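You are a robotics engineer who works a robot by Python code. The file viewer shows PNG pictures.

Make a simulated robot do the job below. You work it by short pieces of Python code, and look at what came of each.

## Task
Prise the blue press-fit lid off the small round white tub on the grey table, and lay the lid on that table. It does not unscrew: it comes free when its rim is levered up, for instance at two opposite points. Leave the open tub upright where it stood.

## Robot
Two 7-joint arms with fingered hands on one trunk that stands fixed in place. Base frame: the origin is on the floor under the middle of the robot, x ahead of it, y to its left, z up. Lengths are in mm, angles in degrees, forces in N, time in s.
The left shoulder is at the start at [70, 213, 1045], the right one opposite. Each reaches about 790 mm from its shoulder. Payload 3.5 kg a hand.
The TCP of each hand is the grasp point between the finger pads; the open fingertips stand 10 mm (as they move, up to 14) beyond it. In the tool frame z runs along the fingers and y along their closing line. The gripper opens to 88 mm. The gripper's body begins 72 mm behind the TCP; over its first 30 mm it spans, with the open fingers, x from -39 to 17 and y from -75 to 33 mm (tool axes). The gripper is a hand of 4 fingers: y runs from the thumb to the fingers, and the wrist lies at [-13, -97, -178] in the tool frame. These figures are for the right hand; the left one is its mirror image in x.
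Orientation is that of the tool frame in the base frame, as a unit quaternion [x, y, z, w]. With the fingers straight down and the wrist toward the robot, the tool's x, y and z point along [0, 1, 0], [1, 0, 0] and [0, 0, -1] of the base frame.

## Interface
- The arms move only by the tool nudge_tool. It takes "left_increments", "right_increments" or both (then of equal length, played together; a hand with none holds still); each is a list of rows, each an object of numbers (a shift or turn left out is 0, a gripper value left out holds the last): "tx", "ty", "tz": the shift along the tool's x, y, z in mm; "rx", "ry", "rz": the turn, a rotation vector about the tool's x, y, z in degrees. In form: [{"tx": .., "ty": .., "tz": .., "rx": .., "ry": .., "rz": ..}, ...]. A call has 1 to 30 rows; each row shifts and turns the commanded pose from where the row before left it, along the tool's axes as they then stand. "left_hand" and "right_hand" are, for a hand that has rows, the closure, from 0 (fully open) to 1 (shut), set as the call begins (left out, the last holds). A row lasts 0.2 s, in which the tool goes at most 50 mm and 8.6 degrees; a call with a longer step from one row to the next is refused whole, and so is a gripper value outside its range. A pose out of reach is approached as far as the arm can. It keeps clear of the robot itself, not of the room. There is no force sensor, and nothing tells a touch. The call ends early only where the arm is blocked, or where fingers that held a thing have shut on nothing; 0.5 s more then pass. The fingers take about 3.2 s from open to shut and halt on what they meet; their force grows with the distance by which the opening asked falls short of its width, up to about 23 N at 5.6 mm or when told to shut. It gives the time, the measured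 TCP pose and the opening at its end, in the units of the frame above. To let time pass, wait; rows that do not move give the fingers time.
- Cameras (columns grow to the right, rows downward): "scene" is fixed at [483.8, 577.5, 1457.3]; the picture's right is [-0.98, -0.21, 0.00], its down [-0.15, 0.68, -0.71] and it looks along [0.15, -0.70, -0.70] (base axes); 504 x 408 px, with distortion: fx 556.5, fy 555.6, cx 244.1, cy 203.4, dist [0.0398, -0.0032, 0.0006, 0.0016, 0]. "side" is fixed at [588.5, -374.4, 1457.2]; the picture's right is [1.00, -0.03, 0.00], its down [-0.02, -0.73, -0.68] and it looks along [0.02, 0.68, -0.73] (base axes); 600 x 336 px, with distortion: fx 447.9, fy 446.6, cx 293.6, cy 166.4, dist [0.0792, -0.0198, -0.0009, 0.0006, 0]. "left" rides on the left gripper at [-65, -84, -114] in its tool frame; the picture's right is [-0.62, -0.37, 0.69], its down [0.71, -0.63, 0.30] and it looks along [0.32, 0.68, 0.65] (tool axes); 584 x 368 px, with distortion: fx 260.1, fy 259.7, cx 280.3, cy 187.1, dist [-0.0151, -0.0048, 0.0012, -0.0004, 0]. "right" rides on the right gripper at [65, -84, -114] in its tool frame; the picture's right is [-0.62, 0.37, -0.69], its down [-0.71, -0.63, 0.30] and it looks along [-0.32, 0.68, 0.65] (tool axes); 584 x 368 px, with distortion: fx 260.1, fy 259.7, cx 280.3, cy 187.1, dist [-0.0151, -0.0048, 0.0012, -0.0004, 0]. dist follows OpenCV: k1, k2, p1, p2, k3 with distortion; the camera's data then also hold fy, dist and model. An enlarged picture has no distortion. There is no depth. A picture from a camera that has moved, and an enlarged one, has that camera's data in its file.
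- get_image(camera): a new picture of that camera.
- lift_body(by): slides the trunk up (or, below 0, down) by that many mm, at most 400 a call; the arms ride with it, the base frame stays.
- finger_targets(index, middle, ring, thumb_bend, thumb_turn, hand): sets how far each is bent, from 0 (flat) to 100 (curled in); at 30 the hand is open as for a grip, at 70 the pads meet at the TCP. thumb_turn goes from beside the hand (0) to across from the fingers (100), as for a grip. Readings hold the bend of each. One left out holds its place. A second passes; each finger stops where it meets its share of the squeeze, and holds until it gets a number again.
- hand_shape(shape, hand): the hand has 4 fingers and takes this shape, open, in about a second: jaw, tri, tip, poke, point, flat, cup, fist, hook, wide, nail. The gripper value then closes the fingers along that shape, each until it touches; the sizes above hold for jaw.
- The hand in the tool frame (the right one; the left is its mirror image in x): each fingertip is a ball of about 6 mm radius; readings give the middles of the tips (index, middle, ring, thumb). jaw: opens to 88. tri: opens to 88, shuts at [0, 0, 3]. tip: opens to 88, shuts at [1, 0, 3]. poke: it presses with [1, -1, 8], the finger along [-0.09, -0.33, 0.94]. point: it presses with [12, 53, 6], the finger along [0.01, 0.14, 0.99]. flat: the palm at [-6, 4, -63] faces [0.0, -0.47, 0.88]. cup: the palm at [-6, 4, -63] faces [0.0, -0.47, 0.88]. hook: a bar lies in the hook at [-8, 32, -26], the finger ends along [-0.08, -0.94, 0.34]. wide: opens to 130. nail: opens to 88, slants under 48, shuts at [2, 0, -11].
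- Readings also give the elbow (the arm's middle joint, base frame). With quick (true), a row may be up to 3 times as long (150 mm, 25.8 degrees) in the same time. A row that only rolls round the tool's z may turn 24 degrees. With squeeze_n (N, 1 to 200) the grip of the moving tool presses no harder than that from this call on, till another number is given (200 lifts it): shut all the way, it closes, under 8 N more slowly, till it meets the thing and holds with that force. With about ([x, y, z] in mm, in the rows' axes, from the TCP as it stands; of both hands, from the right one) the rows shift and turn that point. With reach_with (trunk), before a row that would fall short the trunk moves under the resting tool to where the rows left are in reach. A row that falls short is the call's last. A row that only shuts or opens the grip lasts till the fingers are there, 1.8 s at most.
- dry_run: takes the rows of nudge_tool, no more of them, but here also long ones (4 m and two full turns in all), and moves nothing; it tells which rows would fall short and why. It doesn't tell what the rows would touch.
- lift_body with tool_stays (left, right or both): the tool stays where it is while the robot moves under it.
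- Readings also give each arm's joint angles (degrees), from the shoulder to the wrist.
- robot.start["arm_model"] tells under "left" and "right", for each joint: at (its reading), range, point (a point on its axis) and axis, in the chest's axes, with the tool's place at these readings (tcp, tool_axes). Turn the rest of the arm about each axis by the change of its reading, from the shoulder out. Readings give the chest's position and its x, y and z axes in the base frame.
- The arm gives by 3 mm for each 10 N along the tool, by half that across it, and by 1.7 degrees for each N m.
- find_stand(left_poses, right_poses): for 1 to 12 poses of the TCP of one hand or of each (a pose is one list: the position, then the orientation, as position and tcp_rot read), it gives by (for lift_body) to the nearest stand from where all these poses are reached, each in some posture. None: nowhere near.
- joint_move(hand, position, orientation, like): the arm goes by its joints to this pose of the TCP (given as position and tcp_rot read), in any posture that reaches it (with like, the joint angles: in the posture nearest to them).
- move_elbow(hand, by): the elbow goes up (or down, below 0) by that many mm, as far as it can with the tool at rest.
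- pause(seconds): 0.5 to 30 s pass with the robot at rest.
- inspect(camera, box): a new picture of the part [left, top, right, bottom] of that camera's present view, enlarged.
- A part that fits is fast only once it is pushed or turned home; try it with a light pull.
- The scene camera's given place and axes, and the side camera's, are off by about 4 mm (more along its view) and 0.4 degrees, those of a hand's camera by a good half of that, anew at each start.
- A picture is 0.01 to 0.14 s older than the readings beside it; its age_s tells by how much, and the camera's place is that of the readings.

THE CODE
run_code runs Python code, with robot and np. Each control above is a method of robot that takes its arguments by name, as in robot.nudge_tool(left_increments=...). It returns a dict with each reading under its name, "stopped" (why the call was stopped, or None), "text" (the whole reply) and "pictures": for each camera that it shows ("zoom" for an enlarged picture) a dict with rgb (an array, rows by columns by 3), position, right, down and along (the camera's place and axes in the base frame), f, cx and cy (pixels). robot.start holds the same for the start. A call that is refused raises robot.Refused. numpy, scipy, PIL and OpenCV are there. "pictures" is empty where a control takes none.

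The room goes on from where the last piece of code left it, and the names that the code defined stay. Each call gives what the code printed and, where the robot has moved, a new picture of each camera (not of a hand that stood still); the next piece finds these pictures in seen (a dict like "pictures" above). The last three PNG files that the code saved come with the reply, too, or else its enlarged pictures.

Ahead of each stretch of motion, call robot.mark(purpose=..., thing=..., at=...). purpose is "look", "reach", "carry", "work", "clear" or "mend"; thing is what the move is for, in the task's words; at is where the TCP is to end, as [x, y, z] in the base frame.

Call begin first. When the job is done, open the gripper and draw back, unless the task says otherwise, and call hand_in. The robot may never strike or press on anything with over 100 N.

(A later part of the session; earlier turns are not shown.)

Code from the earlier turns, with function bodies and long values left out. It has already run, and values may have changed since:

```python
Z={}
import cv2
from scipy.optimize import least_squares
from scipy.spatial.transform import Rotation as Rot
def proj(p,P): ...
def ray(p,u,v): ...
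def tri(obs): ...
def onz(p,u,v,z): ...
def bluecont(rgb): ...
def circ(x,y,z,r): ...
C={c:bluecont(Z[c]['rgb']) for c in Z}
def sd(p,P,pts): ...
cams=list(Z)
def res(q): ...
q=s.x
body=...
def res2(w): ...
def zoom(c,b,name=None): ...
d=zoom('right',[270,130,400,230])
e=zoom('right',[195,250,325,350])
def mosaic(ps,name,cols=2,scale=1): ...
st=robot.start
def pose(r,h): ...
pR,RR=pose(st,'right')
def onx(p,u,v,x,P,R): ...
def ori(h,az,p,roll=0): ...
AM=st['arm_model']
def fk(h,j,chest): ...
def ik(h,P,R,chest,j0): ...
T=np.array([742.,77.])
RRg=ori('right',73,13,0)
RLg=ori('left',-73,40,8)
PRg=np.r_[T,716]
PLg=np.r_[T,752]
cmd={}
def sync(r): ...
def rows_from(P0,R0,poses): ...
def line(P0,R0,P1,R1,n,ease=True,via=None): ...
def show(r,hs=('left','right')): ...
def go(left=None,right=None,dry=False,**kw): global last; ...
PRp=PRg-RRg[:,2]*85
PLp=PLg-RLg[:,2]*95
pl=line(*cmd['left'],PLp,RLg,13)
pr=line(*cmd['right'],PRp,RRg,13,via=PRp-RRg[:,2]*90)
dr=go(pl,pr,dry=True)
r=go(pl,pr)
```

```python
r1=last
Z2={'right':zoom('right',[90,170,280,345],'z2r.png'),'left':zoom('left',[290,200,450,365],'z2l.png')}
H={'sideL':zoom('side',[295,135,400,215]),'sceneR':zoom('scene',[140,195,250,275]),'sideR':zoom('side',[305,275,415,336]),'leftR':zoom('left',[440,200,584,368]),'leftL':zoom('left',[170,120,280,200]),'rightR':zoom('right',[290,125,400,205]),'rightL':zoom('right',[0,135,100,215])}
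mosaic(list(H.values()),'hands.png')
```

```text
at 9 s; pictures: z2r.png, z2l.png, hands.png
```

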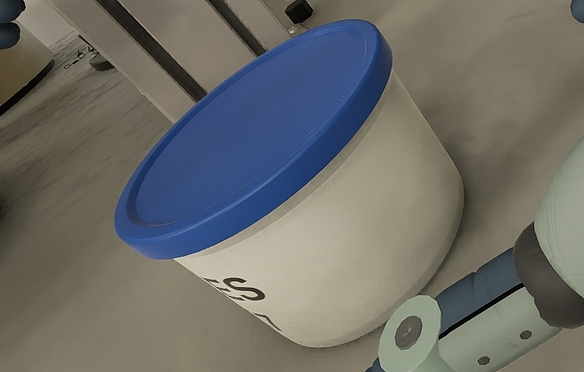

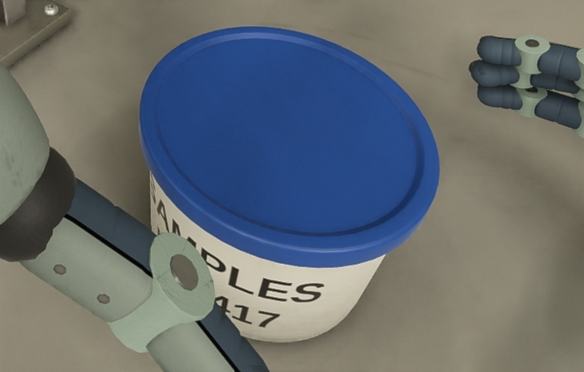

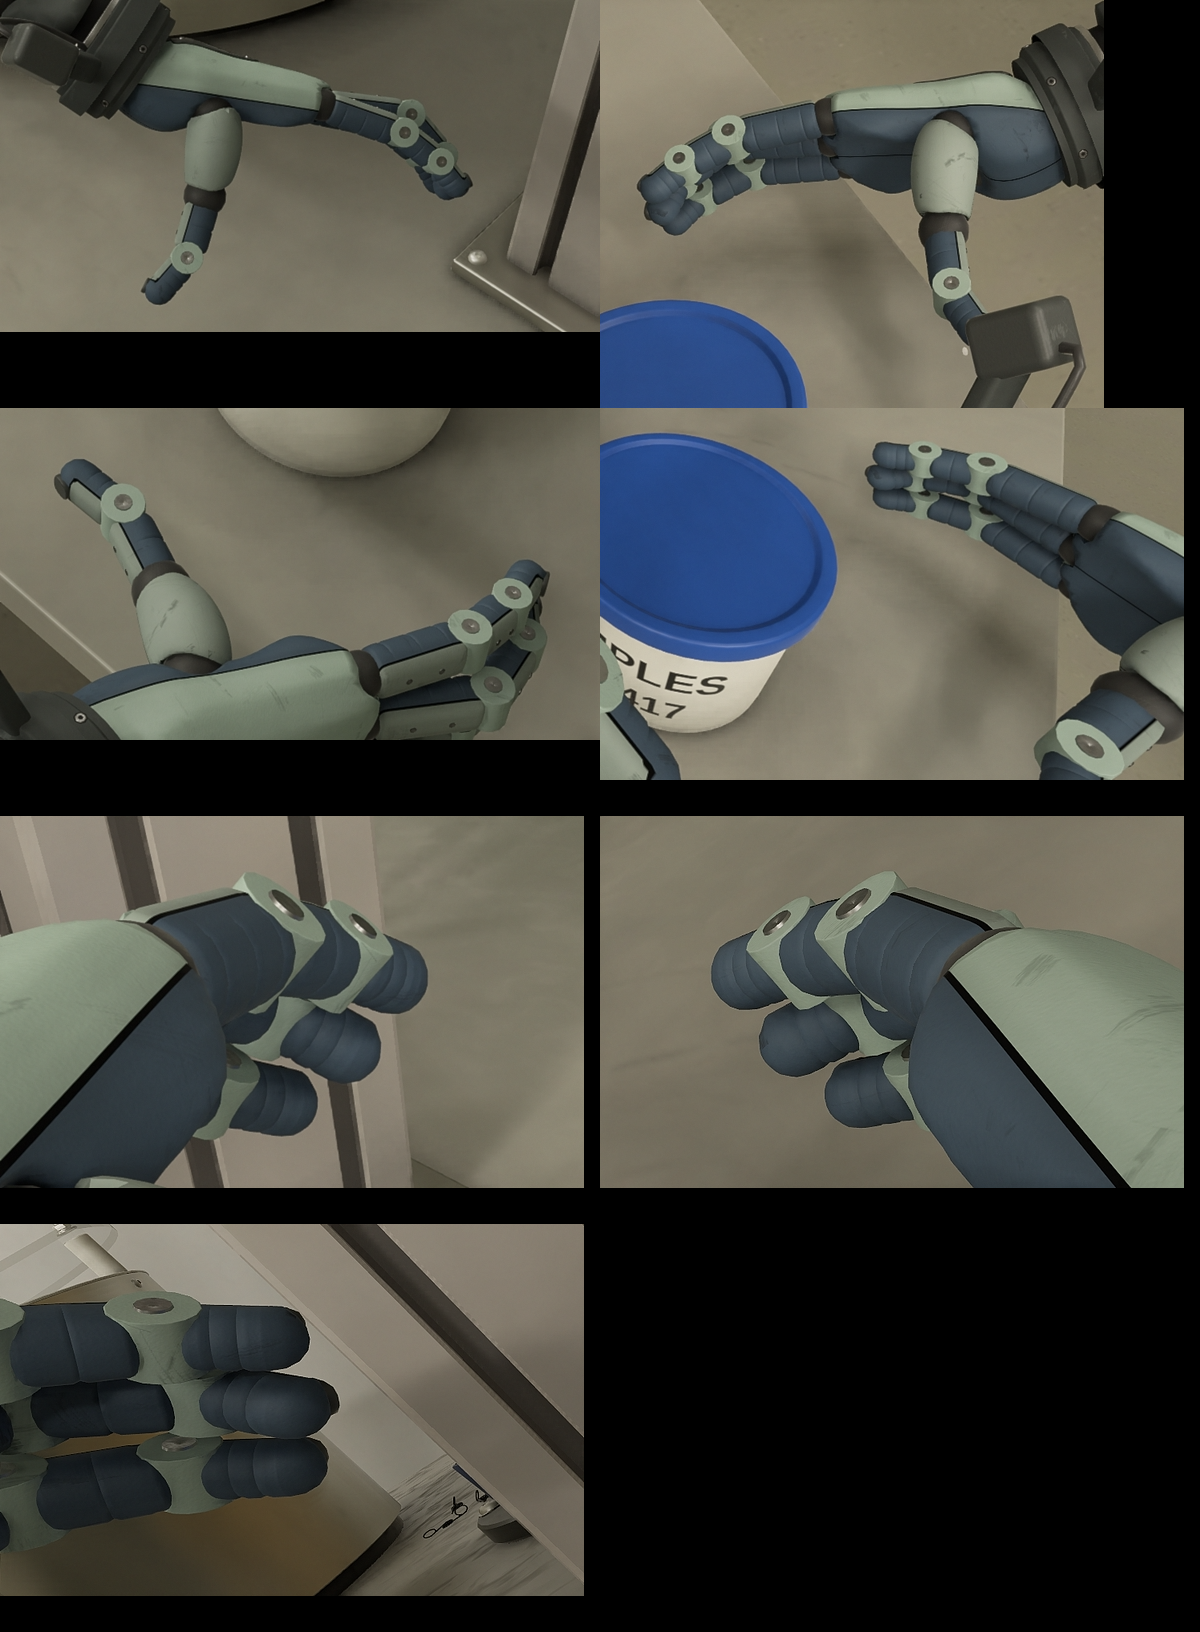

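```python
def tipsB(r,h):
    P,R=pose(r,h);return np.array(r[h+'_fingertips'])@R.T+P
def corr(p,k):
    A=np.c_[p['right'],p['down'],p['along']];A2=A@Rot.from_rotvec(np.radians(k[3:])).as_matrix()
    o=dict(p);o['position']=p['position']+A@k[:3];o['right'],o['down'],o['along']=A2.T;return o
C2={c:bluecont(Z2[c]['rgb']) for c in Z2}
sil=[(c,Z[c],C[c][::14]) for c in Z]+[(c,Z2[c],C2[c][::14]) for c in Z2]
tL,tR=tipsB(r1,'left'),tipsB(r1,'right')
tipobs=[('left',H['leftL'],tL[0],393,977-816),('left',H['leftL'],tL[1],347,1049-816),('left',H['leftL'],tL[2],285,1103-816),
('right',H['rightR'],tR[0],746-600,974-816),('right',H['rightR'],tR[1],793-600,1043-816),('right',H['rightR'],tR[2],858-600,1094-816),
('right',H['rightL'],tL[0],277,1338-1224),('right',H['rightL'],tL[1],300,1408-1224),('right',H['rightL'],tL[2],297,1467-1224),
('side',H['sideR'],tR[3],79,478-408),('side',H['sideR'],tR[0],526,578-408),('side',H['sideL'],tL[3],159,290),
('left',H['leftR'],tR[0],886-600,455-408),('scene',H['sceneR'],tR[0],656-600,187)]
for c,p,X,u,v in tipobs: print(c,proj(p,X)[0]-[u,v])
bodyo=[(c,Z[c],np.array(body[c],float)) for c in Z]+[('right',Z2['right'],np.array([(393,70),(420,112),(445,150),(460,176),(176,260),(230,297),(270,325),(455,238),(432,280),(355,339),(320,348)],float)),('left',Z2['left'],np.array([(150,178),(151,225),(386,257),(366,288),(347,317),(320,336),(285,342)],float))]
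def res3(w):
    x,y,z,r,t,zb,rb,rt=w[:8];K={c:w[8+6*i:14+6*i] for i,c in enumerate(cams)};out=[]
    P=np.r_[circ(x,y,z-1.2,r),circ(x,y,z,r-1.2),circ(x,y,z-t,r)]
    for c,p,pts in sil: out.append(sd(corr(p,K[c]),P,pts)+0.3)
    P=np.r_[circ(x,y,zb,rb-2),circ(x,y,zb+2.5,rb),circ(x,y,z-t,rt)]
    for c,p,pts in bodyo: out.append(sd(corr(p,K[c]),P,pts)/1.5)
    for c,p,X,u,v in tipobs:
        out.append((proj(corr(p,K[c]),X)[0]-[u,v])/p['f']*((X-p['position'])@p['along'])/0.6)
    for c in cams:
        sg=1 if c in('scene','side') else .6
        out+= [K[c][:3]/(3*sg),K[c][3:]/(0.35*sg)]
    return np.concatenate(out)
s3=least_squares(res3,np.r_[q[:5],680,46,48,np.zeros(24)]);w=s3.x
print(w[:8]);K={c:w[8+6*i:14+6*i] for i,c in enumerate(cams)};print(K);print(np.std(s3.fun),s3.fun[-68:])
PR1,RR1=pose(r1,'right')
pc=corr(H['sideR'],K['side'])
for n,(u,v,x) in dict(MCP=(365,670,8),PIP=(470,628,14),DIP=(512,592,13),tip=(526,578,5),mPIP=(493,686,-1),mDIP=(529,635,-1),TIP=(123,503,8),TM=(160,585,0),Tb=(195,675,0),Tt=(79,478,0),palm=(297,636,0)).items(): print(n,onx(pc,u,v-408,x,PR1,RR1))
```

```text
left [3.99 9.9 ]
left [ 7.83 -1.6 ]
left [12.86  7.22]
right [  3.47 -23.65]
right [  2.01 -24.42]
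right [  1.94 -27.69]
right [-17.21  -9.56]
right [-16.3  -18.21]
right [ -5.77 -11.44]
side [  2.38 -11.49]
side [  1.21 -11.75]
side [-0.32 -7.79]
left [ 2.56 -0.1 ]
scene [-8.64  1.19]
[741.87  78.33 756.13  51.9    8.95 679.23  45.24  48.54]
{'scene': array([-2.72,  0.47, -1.54,  0.04, -0.05, -0.14]), 'side': array([ 1.37,  0.35, -1.85,  0.29, -0.12, -0.12]), 'right': array([ 0.86, -4.37, -1.52, -0.24, -0.26, -0.3 ]), 'left': array([ 1.07,  1.78,  0.41,  0.32,  0.02, -0.04])}
0.5786030599888795 [ 0.24 -0.21 -0.96 -1.07 -0.83  0.17  0.78 -0.23 -0.04 -0.43 -0.24  0.89  0.31  0.38  0.23 -0.86 -0.87  1.32  0.16 -1.68  1.53  0.81  0.82  0.19
  0.32 -0.31  0.14 -1.28 -1.24  1.59 -1.17 -1.46  2.08  0.22  0.9  -0.09  0.03  0.41 -0.02  0.65  0.68 -0.32  0.67  0.33 -0.91  0.16 -0.51  0.12
 -0.14 -0.4   0.46  0.12 -0.62  0.84 -0.34 -0.35  0.48 -2.43 -0.85 -1.12 -1.24 -1.45  0.6   0.99  0.23  1.51  0.09 -0.21]
MCP [  8.    25.81 -63.46]
PIP [ 14.    53.91 -43.7 ]
DIP [ 13.    65.23 -25.59]
tip [  5.    70.08 -11.97]
mPIP [ -1.    64.06 -50.17]
mDIP [ -1.    73.27 -28.21]
TIP [  8.   -55.21 -24.87]
TM [  0.   -38.45 -45.65]
Tb [  0.   -22.3  -74.49]
Tt [  0.   -71.35 -12.53]
palm [  0.     4.93 -51.3 ]
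at 9 s; pictures: none, as the robot has not moved
```

```python
T=np.array([742.,78.3])
bias={h:(pose(r1,h)[0]-cmd[h][0])*0.7 for h in cmd}
RRg=ori('right',73,12,0);fr=np.array([np.cos(np.radians(73)),np.sin(np.radians(73)),0])
PRg=np.r_[T,714.5]-fr*9
mid=np.array([9.1,49.8,2.9]);thb=np.array([0.2,-50.1,0.8])
RLg=ori('left',-73,11,5.3);fl=np.array([np.cos(np.radians(-73)),np.sin(np.radians(-73)),0])
def f(P): return [np.linalg.norm((P+RLg@mid)[:2]-T)-54.6,np.linalg.norm((P+RLg@thb)[:2]-T)-55.0,(P+RLg@(mid+thb)/2)[2]-739.5]
PLg=least_squares(f,np.r_[T,740]-fl*22).x
print(PLg,PLg+RLg@mid,PLg+RLg@thb)
pl=line(*cmd['left'],PLg-bias['left'],RLg,8,via=PLg-fl*30+[0,0,10]);pr=line(*cmd['right'],PRg-bias['right'],RRg,8)
dr=go(pl,pr,dry=True);print(dr['text'])
if dr['text'].startswith('every row'):
    robot.mark(purpose='reach',thing='white tub (right hand) and rim of the blue lid (left hand)',at=PRg.tolist())
    r=go(pl,pr,right_hand=0.1)
    if not r['stopped']:
        r=go(right=[cmd['right']],right_hand=1.0)
```

```text
[734.85 100.17 744.41] [783.43 113.86 739.56] [687.39  84.88 739.44]
every row is in reach
left fingertips at the last pose, as now bent (base frame): [[799.0, 132.0, 758.0], [800.0, 134.0, 744.0], [799.0, 140.0, 731.0], [664.0, 93.0, 740.0]]
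right fingertips at the last pose, as now bent (base frame): [[803.0, 40.0, 722.0], [803.0, 38.0, 708.0], [801.0, 32.0, 695.0], [667.0, 79.0, 718.0]]
t 10.9 stopped None
left [735.4 103.4 744.7] err [-0.22  2.81 -0.74] [ 0.12  0.01 -0.09] w 130.0 bend [13.0, 15.0, 12.0, 0.0, 100.0] j [108.2, 12.6, 4.5, 58.9, -46.7, 18.0, 44.0]
  tips tool [[-4.8, 70.7, -12.7], [8.2, 71.2, -11.7], [23.0, 71.1, -13.1], [0.0, -70.8, -12.5]]
  tips base [[798.8, 134.7, 758.4], [799.9, 136.7, 745.5], [799.9, 141.1, 731.3], [664.2, 94.6, 740.5]]
right [738.1  70.8 713.5] err [-1.47  0.13 -1.71] [0.21 0.28 0.09] w 116.3 bend [19.0, 20.0, 18.0, 0.0, 100.0] j [85.8, 11.0, 73.1, 54.2, -6.3, 8.0, 1.3]
  tips tool [[4.9, 64.2, -7.3], [-8.7, 65.9, -6.6], [-23.8, 65.0, -8.5], [0.5, -65.2, -7.1]]
  tips base [[797.8, 46.2, 719.4], [798.7, 43.7, 706.0], [796.3, 39.3, 691.6], [673.7, 83.2, 715.8]]
t 13.2 stopped None
left [735.8 103.8 744.9] err [ 0.18  3.21 -0.54] [ 0.22  0.14 -0.07] w 130.0 bend [11.0, 15.0, 12.0, 0.0, 100.0] j [108.2, 12.6, 4.4, 58.9, -46.6, 18.1, 44.0]
  tips tool [[-5.5, 71.2, -13.5], [8.8, 70.8, -11.3], [23.0, 71.1, -13.1], [0.0, -70.8, -12.5]]
  tips base [[799.4, 135.8, 759.4], [800.1, 136.7, 745.0], [800.2, 141.5, 731.5], [664.6, 95.0, 740.9]]
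right [737.9  70.7 713.7] err [-1.67  0.03 -1.51] [0.21 0.28 0.09] w 71.2 bend [40.0, 43.0, 41.0, 38.0, 99.0] j [85.8, 11.1, 73.0, 54.3, -6.4, 8.0, 1.2]
  tips tool [[4.3, 35.8, 5.2], [-9.6, 35.6, 3.3], [-23.0, 37.8, 1.5], [0.5, -35.2, 3.9]]
  tips base [[773.9, 66.0, 716.6], [772.3, 61.6, 703.4], [773.0, 56.6, 690.7], [705.4, 84.7, 713.6]]
at 13 s; pictures: scene, right, left, side
```

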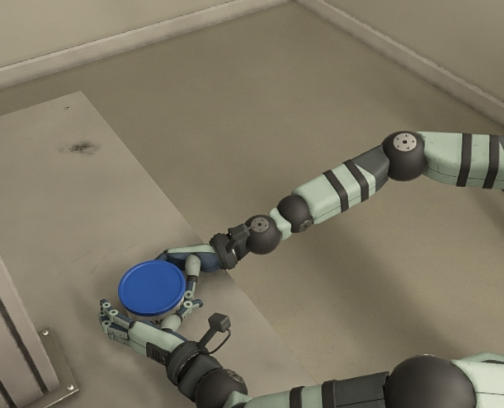

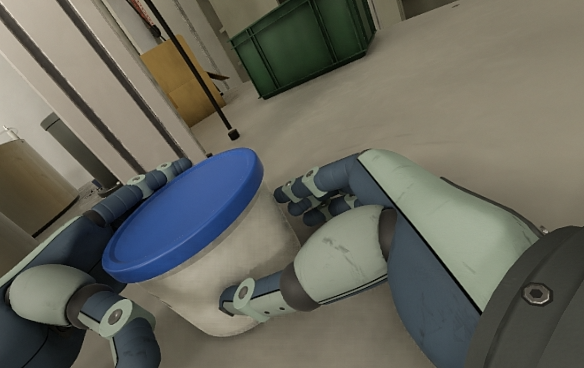

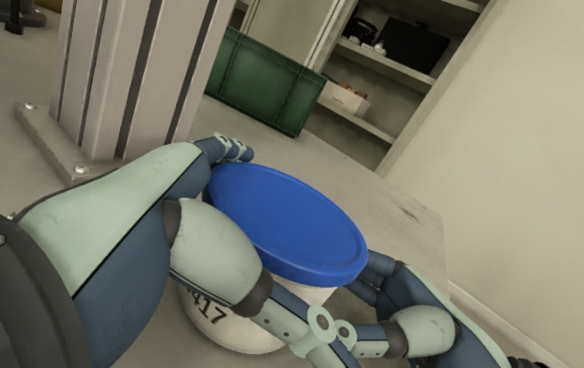

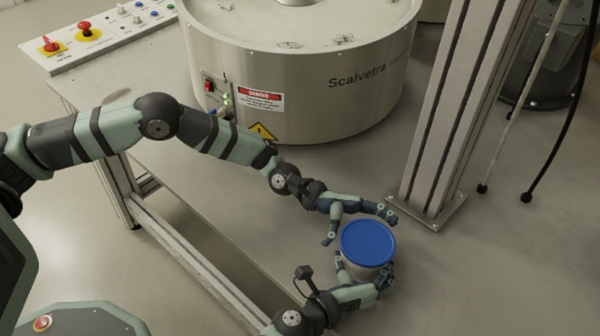

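```python
def look(bs=None):
    bs=bs or {'scene':[90,235,220,345],'side':[310,200,425,305],'right':[80,130,330,350],'left':[150,125,420,368]}
    V={c:zoom(c,b) for c,b in bs.items()};mosaic(list(V.values()),'look.png');return V
V=look()
print(last['text'])
```

```text
t: 13.2
left_position: [735.8, 103.8, 744.9]
left_tcp_rot: [0.483, 0.603, -0.349, 0.53]
left_gripper_width: 130.0
left_shape: wide
left_bend: [11.0, 15.0, 12.0, 0.0, 100.0]
left_fingertips: [[-5.5, 71.2, -13.5], [8.8, 70.8, -11.3], [23.0, 71.1, -13.1], [0.0, -70.8, -12.5]]
left_joint angles: [108.2, 12.6, 4.4, 58.9, -46.6, 18.1, 44.0]
left_elbow: [354.2, 272.4, 906.0]
right_position: [737.9, 70.7, 713.7]
right_tcp_rot: [0.625, 0.461, 0.505, -0.377]
right_gripper_width: 71.2
right_shape: wide
right_bend: [40.0, 43.0, 41.0, 38.0, 99.0]
right_fingertips: [[4.3, 35.8, 5.2], [-9.6, 35.6, 3.3], [-23.0, 37.8, 1.5], [0.5, -35.2, 3.9]]
right_joint angles: [85.8, 11.1, 73.0, 54.3, -6.4, 8.0, 1.2]
right_elbow: [366.3, -239.3, 813.4]
right joints allow a turn about the tool's z of: [50.0, -30.0]
trunk travel left (down, up): [-408.0, 432.0]
chest position: [3.6, -0.4, 845.4]
chest axes: [[1.0, 0.0, -0.0044], [0.0, 1.0, -0.0004], [0.0044, 0.0004, 1.0]]
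at 13 s; pictures: look.png
```

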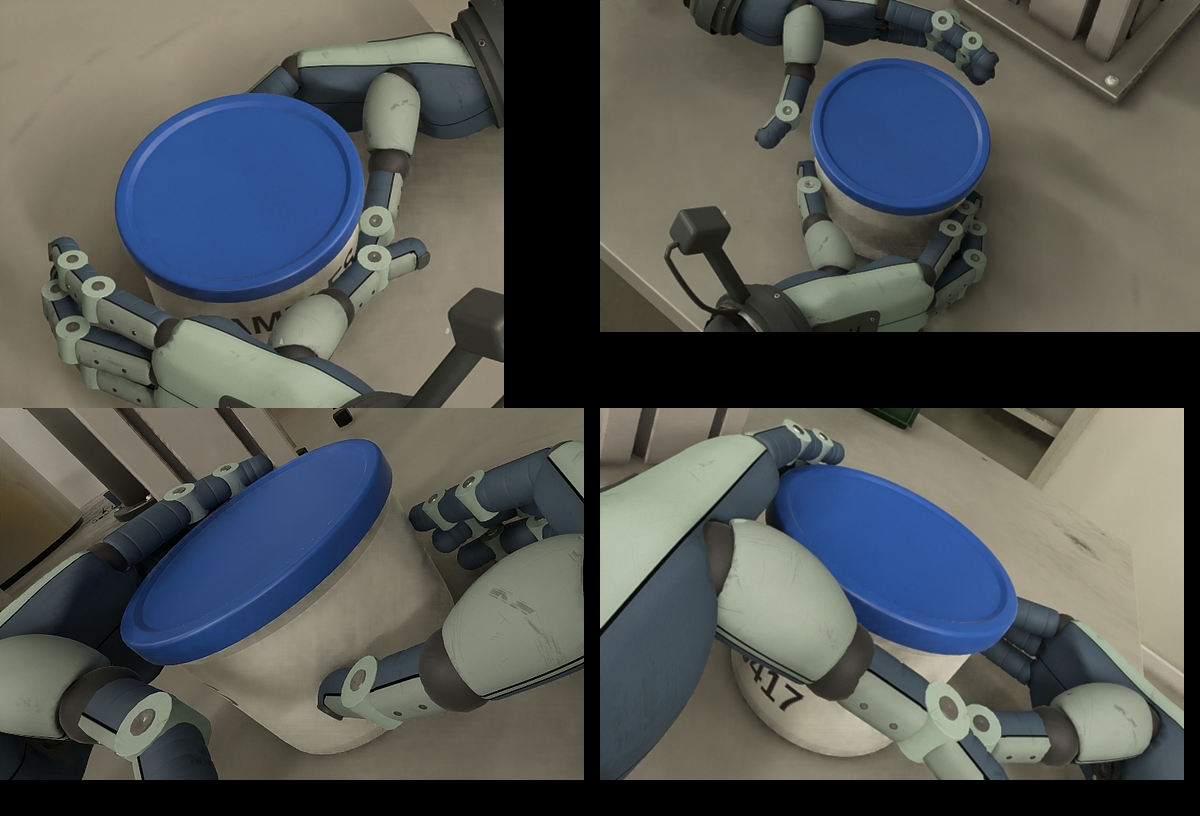

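```python
def lidcont(rgb):
    a=cv2.GaussianBlur(rgb,(3,3),0.7).astype(float); m=(((a[...,2]-a[...,1])>20)&(a[...,2]>1.45*a[...,1])).astype(np.uint8)
    m=cv2.morphologyEx(m,cv2.MORPH_OPEN,np.ones((5,5),np.uint8))
    cs,_=cv2.findContours(m,cv2.RETR_EXTERNAL,cv2.CHAIN_APPROX_NONE)
    return max(cs,key=cv2.contourArea)[:,0,:].astype(float)
LID=np.r_[circ(0,0,-1.2,51.9),circ(0,0,0,50.7),circ(0,0,-8.95,51.9)]
TUB=np.r_[circ(0,0,-76.9,43.2),circ(0,0,-74.4,45.2),circ(0,0,-9,48.5)]
def place(P,v): return Rot.from_rotvec(np.radians([v[3],v[4],0])).apply(P)+v[:3]
def fitlid(V,v0=(742,80,756,0,0),tub=None,name='fit.png',use=None):
    cs={c:lidcont(V[c]['rgb'])[::5] for c in (use or V)};pc={c:corr(V[c],K[c]) for c in V}
    f=lambda v:np.concatenate([sd(pc[c],place(LID,v),cs[c])+0.5 for c in cs])
    s=least_squares(f,np.array(v0,float),loss='soft_l1');s=least_squares(f,s.x,loss='cauchy',f_scale=0.7)
    print('lid',s.x,'med res',np.median(np.abs(s.fun)))
    ims=[]
    for c in V:
        im=V[c]['rgb'].copy()
        for P,col in((place(LID[180:],s.x),(255,255,0)),(place(TUB[180:],s.x if tub is None else tub),(255,0,0))):
            for u in proj(pc[c],P[::3]): cv2.circle(im,tuple(int(round(x)) for x in u),1,col,-1)
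        ims.append({'rgb':im})
    if name: mosaic(ims,name)
    return s.x
v=fitlid(V)
Rv=Rot.from_rotvec(np.radians([v[3],v[4],0]))
for t in tipsB(last,'right'):
    l=Rv.inv().apply(t-v[:3]);print(l,np.hypot(*l[:2]))
print(place(TUB,v)[:,2].min(), place(np.array([[0,0,-76.9]]),v))
```

```text
lid [738.42  91.05 762.01  -0.67   3.61] med res 4.551156616701745
[ 38.29 -24.54 -43.34] 45.47486304347538
[ 37.49 -28.82 -56.68] 47.28563278632085
[ 39.01 -33.62 -69.42] 51.49758785368836
[-29.94  -5.78 -50.49] 30.490598599630292
682.5021878661213 [[733.57  90.15 685.27]]
at 13 s; pictures: fit.png
```

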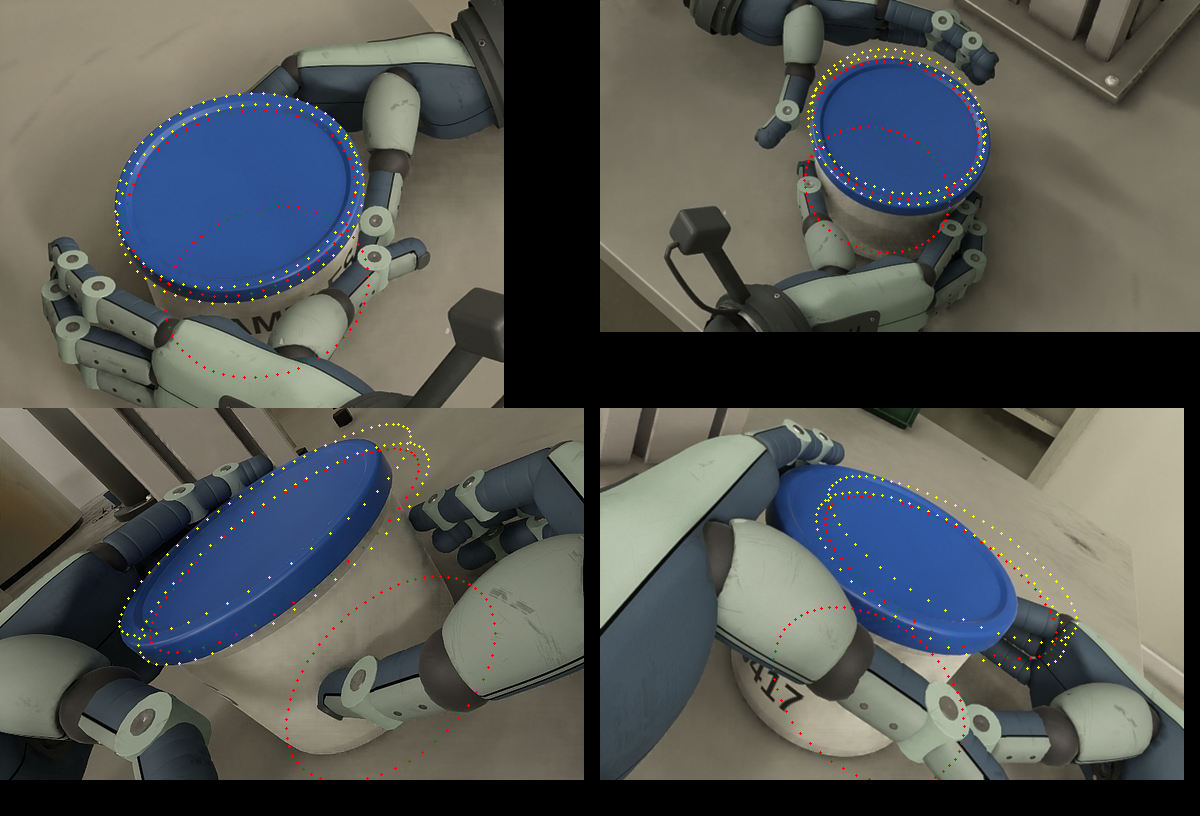

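```python
g=robot.get_image(camera='right');print(g['text']);print(g.keys())
for c in V: print(c,{k:v_ for k,v_ in V[c].items() if k!='rgb'})
for c in V: 
    print(c,end=' ');fitlid(V,use=[c],name=None)
v=fitlid(V,use=['scene','side'],name=None)
V2={'scene':zoom('scene',[90,235,220,345]),'side':zoom('side',[315,210,410,300]),'right':V['right'],'left':V['left']}
ims=[]
for c in V2:
    im=V2[c]['rgb'].copy()
    for h,col in(('left',(0,255,0)),('right',(255,0,0))):
        for u in proj(corr(V2[c],K[c]),tipsB(last,h)): cv2.circle(im,tuple(int(round(x)) for x in u),3,col,-1)
    for u in lidcont(V2[c]['rgb'])[::5]: cv2.circle(im,tuple(int(x) for x in u),1,(255,255,0),-1)
    ims.append({'rgb':im})
mosaic(ims,'fit.png',scale=1.3)
```

```text
taken
dict_keys(['stopped', 'text', 'taken', 'pictures'])
scene {'position': array([ 483.8,  577.5, 1457.3]), 'right': array([-0.98, -0.21,  0.  ]), 'down': array([-0.15,  0.68, -0.71]), 'along': array([ 0.15, -0.7 , -0.7 ]), 'f': 2066.9, 'cx': 582.3, 'cy': -117.2, 'age_s': 0.075}
side {'position': array([ 588.5, -374.4, 1457.2]), 'right': array([ 1.  , -0.03,  0.  ]), 'down': array([-0.02, -0.73, -0.68]), 'along': array([ 0.02,  0.68, -0.73]), 'f': 1421.6, 'cx': 67.2, 'cy': -106.5, 'age_s': 0.074}
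right {'position': array([630.6,   2.2, 800.7]), 'right': array([ 0.12, -0.88, -0.47]), 'down': array([-0.56,  0.33, -0.76]), 'along': array([ 0.82,  0.35, -0.46]), 'f': 432.2, 'cx': 419.8, 'cy': 96.5, 'age_s': 0.025}
left {'position': array([619.5, 172. , 820.9]), 'right': array([-0.16, -0.89,  0.44]), 'down': array([-0.49, -0.32, -0.81]), 'along': array([ 0.86, -0.34, -0.38]), 'f': 393.2, 'cx': 284.4, 'cy': 94.8, 'age_s': 0.045}
scene lid [740.05  86.04 755.54  -0.1    1.47] med res 0.46451598435425145
side lid [740.98  91.33 750.87  -0.13   0.29] med res 0.29463293561265963
right lid [747.55 109.22 756.46  -0.13   0.19] med res 0.4393947963144858
left lid [747.94 106.57 754.45   0.46   0.48] med res 0.4946143800733698
lid [739.69  87.2  757.02  -0.31   1.87] med res 0.4733258187707028
at 13 s; pictures: fit.png
```

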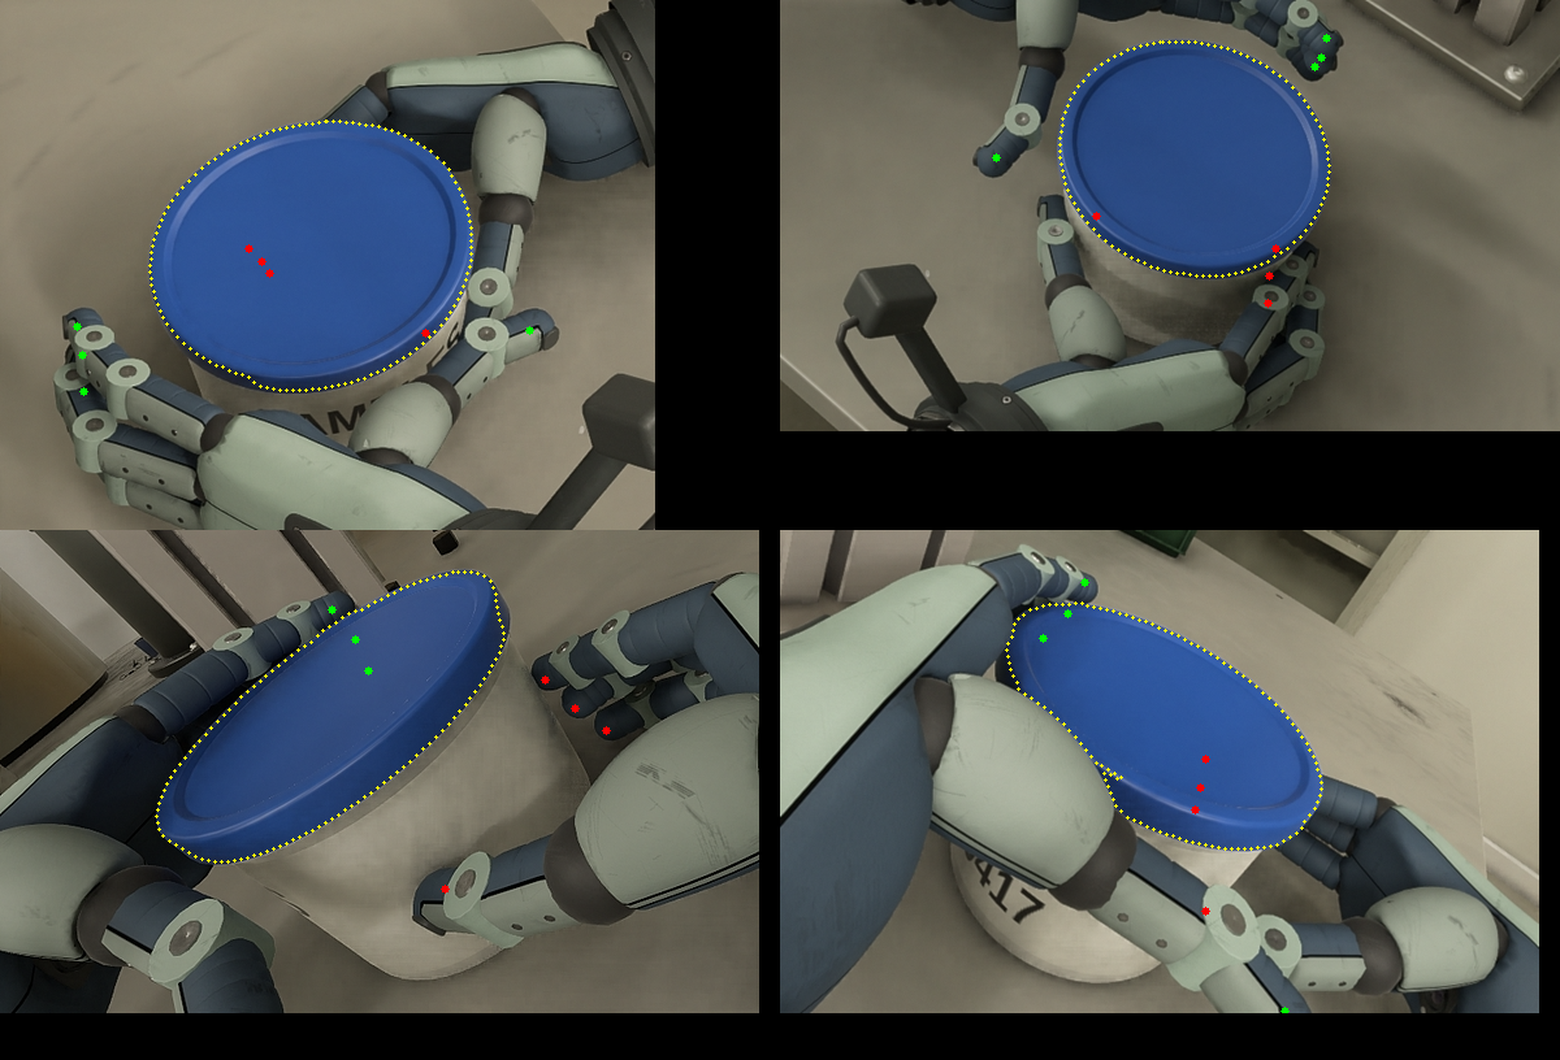

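```python
A1=zoom('side',[325,240,405,295]);A2=zoom('scene',[150,240,230,320]);A3=zoom('right',[205,145,400,330])
mosaic([A1,A2,A3],'look.png',scale=1.5)
r2=last
```

```text
at 13 s; pictures: look.png
```

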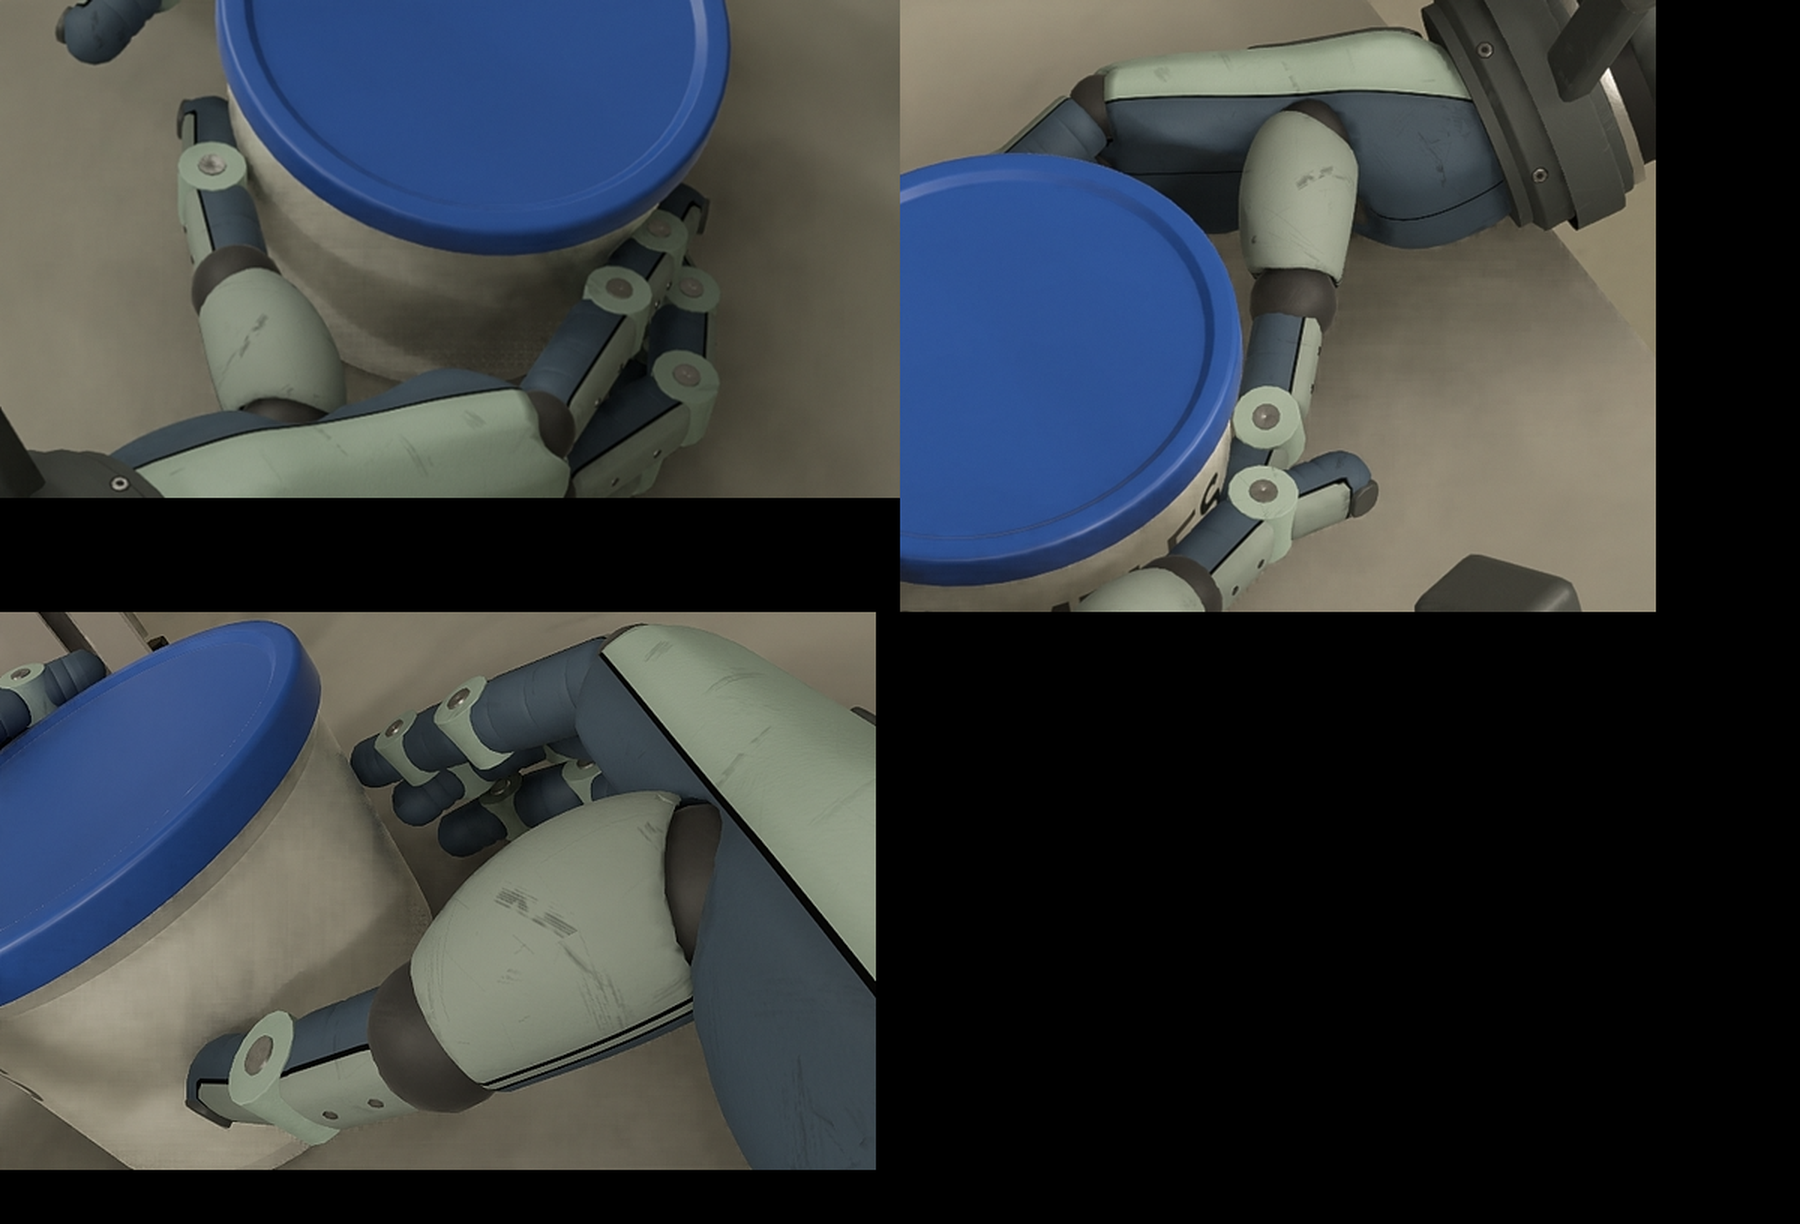

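```python
robot.mark(purpose='mend',thing='white tub',at=cmd['right'][0].tolist())
r=go(right=[cmd['right']],right_hand=0.1)
V=look()
for c in V: 
    print(c,end=' ');fitlid(V,v0=(748,110,756,0,0),use=[c],name=None)
v=fitlid(V,v0=(748,110,756,0,0))
```

```text
t 15.1 stopped None
left [735.5 103.6 744.9] err [-0.12  3.01 -0.54] [ 0.14 -0.11  0.01] w 129.8 bend [14.0, 15.0, 12.0, 0.0, 100.0] j [108.2, 12.5, 4.4, 59.1, -46.5, 18.3, 43.9]
  tips tool [[-4.9, 68.8, -12.3], [8.8, 71.0, -11.4], [23.0, 71.1, -13.1], [1.4, -70.3, -14.1]]
  tips base [[797.1, 134.1, 758.6], [799.9, 136.8, 745.2], [800.0, 141.4, 731.7], [664.3, 96.6, 739.6]]
right [738.   70.7 713.6] err [-1.57  0.03 -1.61] [0.21 0.28 0.09] w 117.6 bend [17.0, 20.0, 18.0, 0.0, 100.0] j [85.8, 11.0, 73.1, 54.2, -6.3, 7.9, 1.3]
  tips tool [[5.4, 66.9, -8.5], [-9.9, 65.0, -6.0], [-23.6, 65.0, -8.9], [-0.1, -65.1, -7.3]]
  tips base [[799.9, 44.3, 720.3], [797.8, 44.2, 704.8], [796.1, 38.8, 692.0], [673.6, 82.8, 715.4]]
scene lid [762.5   62.81 693.92   7.26  -7.31] med res 1.6511952579271263
side lid [743.95 117.   751.13  -0.21  -0.25] med res 0.5346631820690164
right lid [743.85 111.8  756.46  -0.22   0.41] med res 0.39035347053130537
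left lid [749.88 106.29 749.39   1.07  -1.76] med res 1.4425261646544332
lid [743.28 113.12 755.74   0.     1.41] med res 1.6822428197546508
at 15 s; pictures: scene, right, side, look.png, fit.png
```

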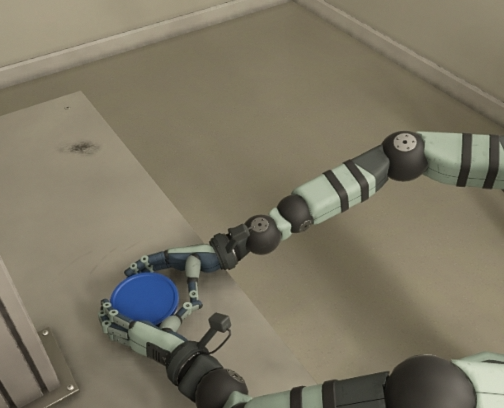

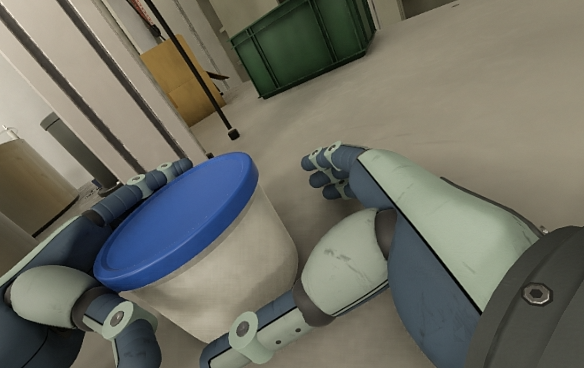

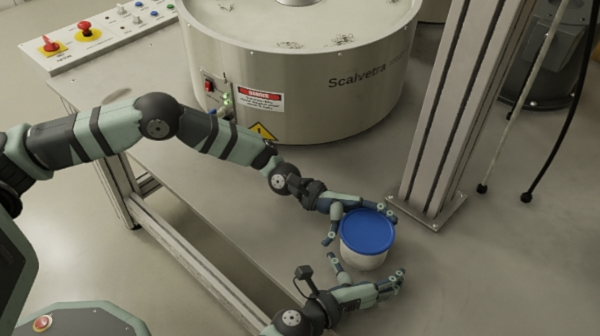

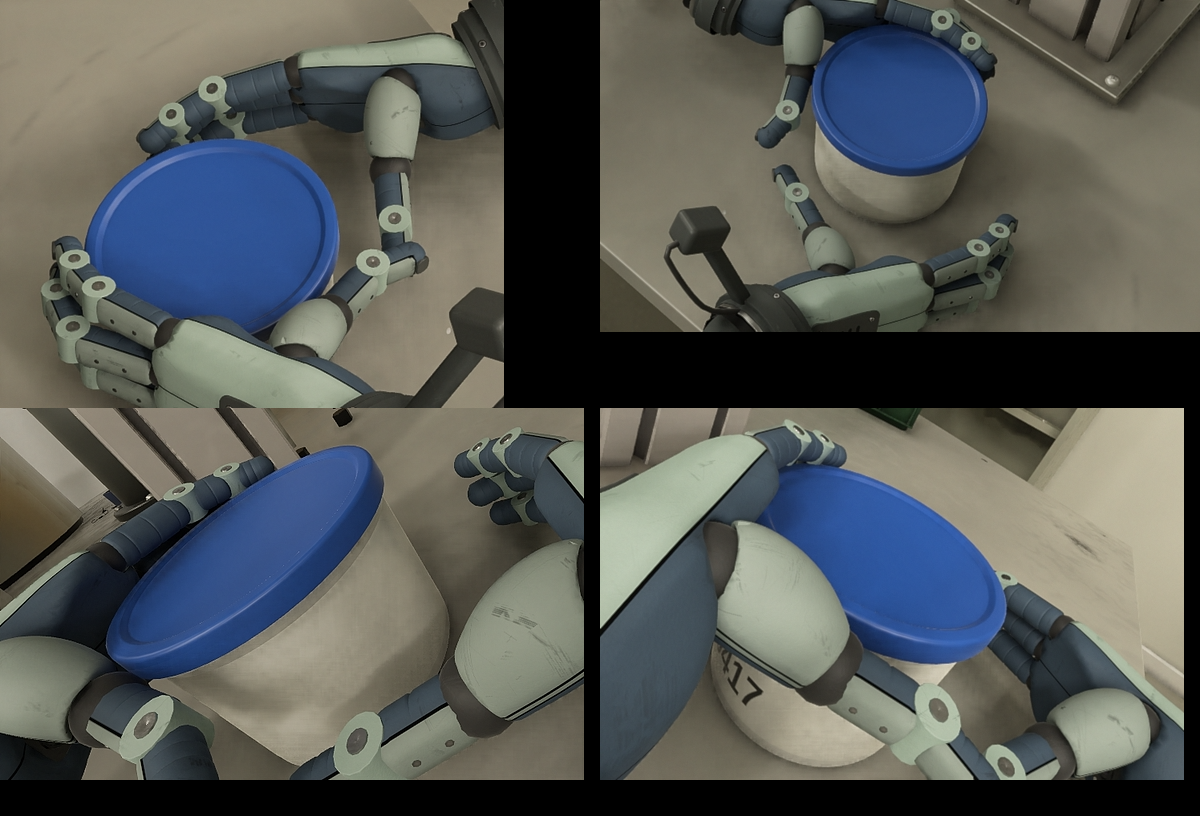

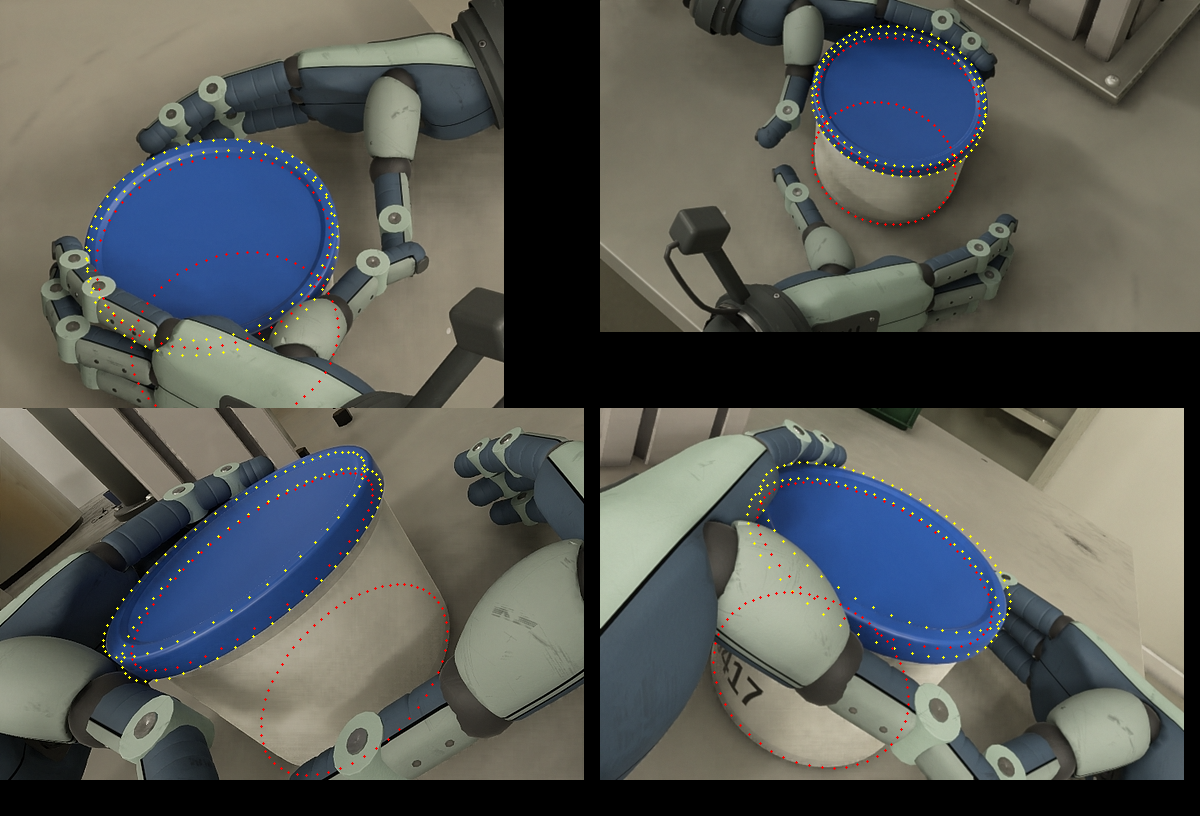

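```python
r3=last
P2,R2=pose(r2,'right')
a1,a2,a3=corr(A1,K['side']),corr(A2,K['scene']),corr(A3,K['right'])
print('centre',R2.T@(np.array([740,87,714])-P2))
X,er=tri([(a1,211/1.5,164/1.5),(a2,1265/1.5-600,416/1.5)]);print('IP',R2.T@(X-P2),er)
for n,(u,v_,x) in dict(IP=(211,164,8),tt=(206,122,0),TM=(232,280,0),PIP=(618,288,14),DIP=(658,229,13),tip=(685,208,5),mPIP=(685,374,-1),mDIP=(691,286,-1),MCP=(548,425,8)).items(): print(n,onx(a1,u/1.5,v_/1.5,x,P2,R2))
print('bend 38')
for n,(u,v_,x) in dict(IP=(258,1053,8),tt=(228,1078,0),PIP=(459,698,14),DIP=(393,727,13),rDIP=(502,786,-16),rPIP=(583,767,-19)).items(): print(n,onx(a3,u/1.5,v_/1.5-408,x,P2,R2))
print('bend 30')
print('IP',onx(corr(e,K['right']),213,192,8,pR,RR))
for n,(u,v_,x) in dict(PIP=(212,141,14),DIP=(143,162,13),rDIP=(265,248,-16),rPIP=(355,240,-19)).items(): print(n,onx(corr(d,K['right']),u,v_,x,pR,RR))
print('w117')
vr=corr(V['right'],K['right']);vs=corr(V['side'],K['side'])
print('IP',onx(vr,356,738-408,8,P2,R2),onx(vs,197,192,8,P2,R2),'PIP',onx(vs,378,247,14,P2,R2),'DIP',onx(vs,400,230,13,P2,R2))
def oncyl(p,u,v,c,r):
    dd=ray(p,u,v);o=p['position'][:2]-c;A=dd[:2]@dd[:2];B=o@dd[:2];t=(-B-np.sqrt(B*B-A*(o@o-r*r)))/A
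    X=p['position']+t*dd;return np.degrees(np.arctan2(X[1]-c[1],X[0]-c[0])),X[2]
print('7 before',oncyl(corr(Z2['left'],K['left']),268,320,T,46.3),'now',oncyl(corr(V['left'],K['left']),154,690-408,np.array([743.8,112]),46.3))
```

```text
centre [ 3.62 -2.73 15.8 ]
IP [  8.54 -49.17 -17.06] [0.07772410370460558, 0.07772410370460096]
IP [  8.   -49.13 -16.5 ]
tt [  0.   -52.71   2.66]
TM [  0.   -39.79 -38.85]
PIP [ 14.    35.49 -29.68]
DIP [ 13.    41.93 -10.34]
tip [ 5.   47.6   5.08]
mPIP [ -1.    51.99 -34.04]
mDIP [ -1.    51.23 -10.27]
MCP [  8.    26.18 -63.43]
bend 38
IP [  8.   -38.96 -15.31]
tt [  0.   -37.74   2.93]
PIP [ 14.    32.59 -30.44]
DIP [ 13.    34.51 -10.65]
rDIP [-16.    43.83 -16.16]
rPIP [-19.    45.76 -35.11]
bend 30
IP [  8.   -45.12 -18.31]
PIP [ 14.    36.33 -33.64]
DIP [ 13.    42.5  -14.77]
rDIP [-16.    48.35 -19.55]
rPIP [-19.    46.15 -37.59]
w117
IP [  8.   -53.83 -26.55] [  8.   -54.62 -25.11] PIP [ 14.    51.67 -39.72] DIP [ 13.    62.99 -22.14]
7 before (np.float64(165.10216830106154), np.float64(700.3525041887217)) now (np.float64(136.93200794428145), np.float64(698.2655408881426))
at 15 s; pictures: none, as the robot has not moved
```

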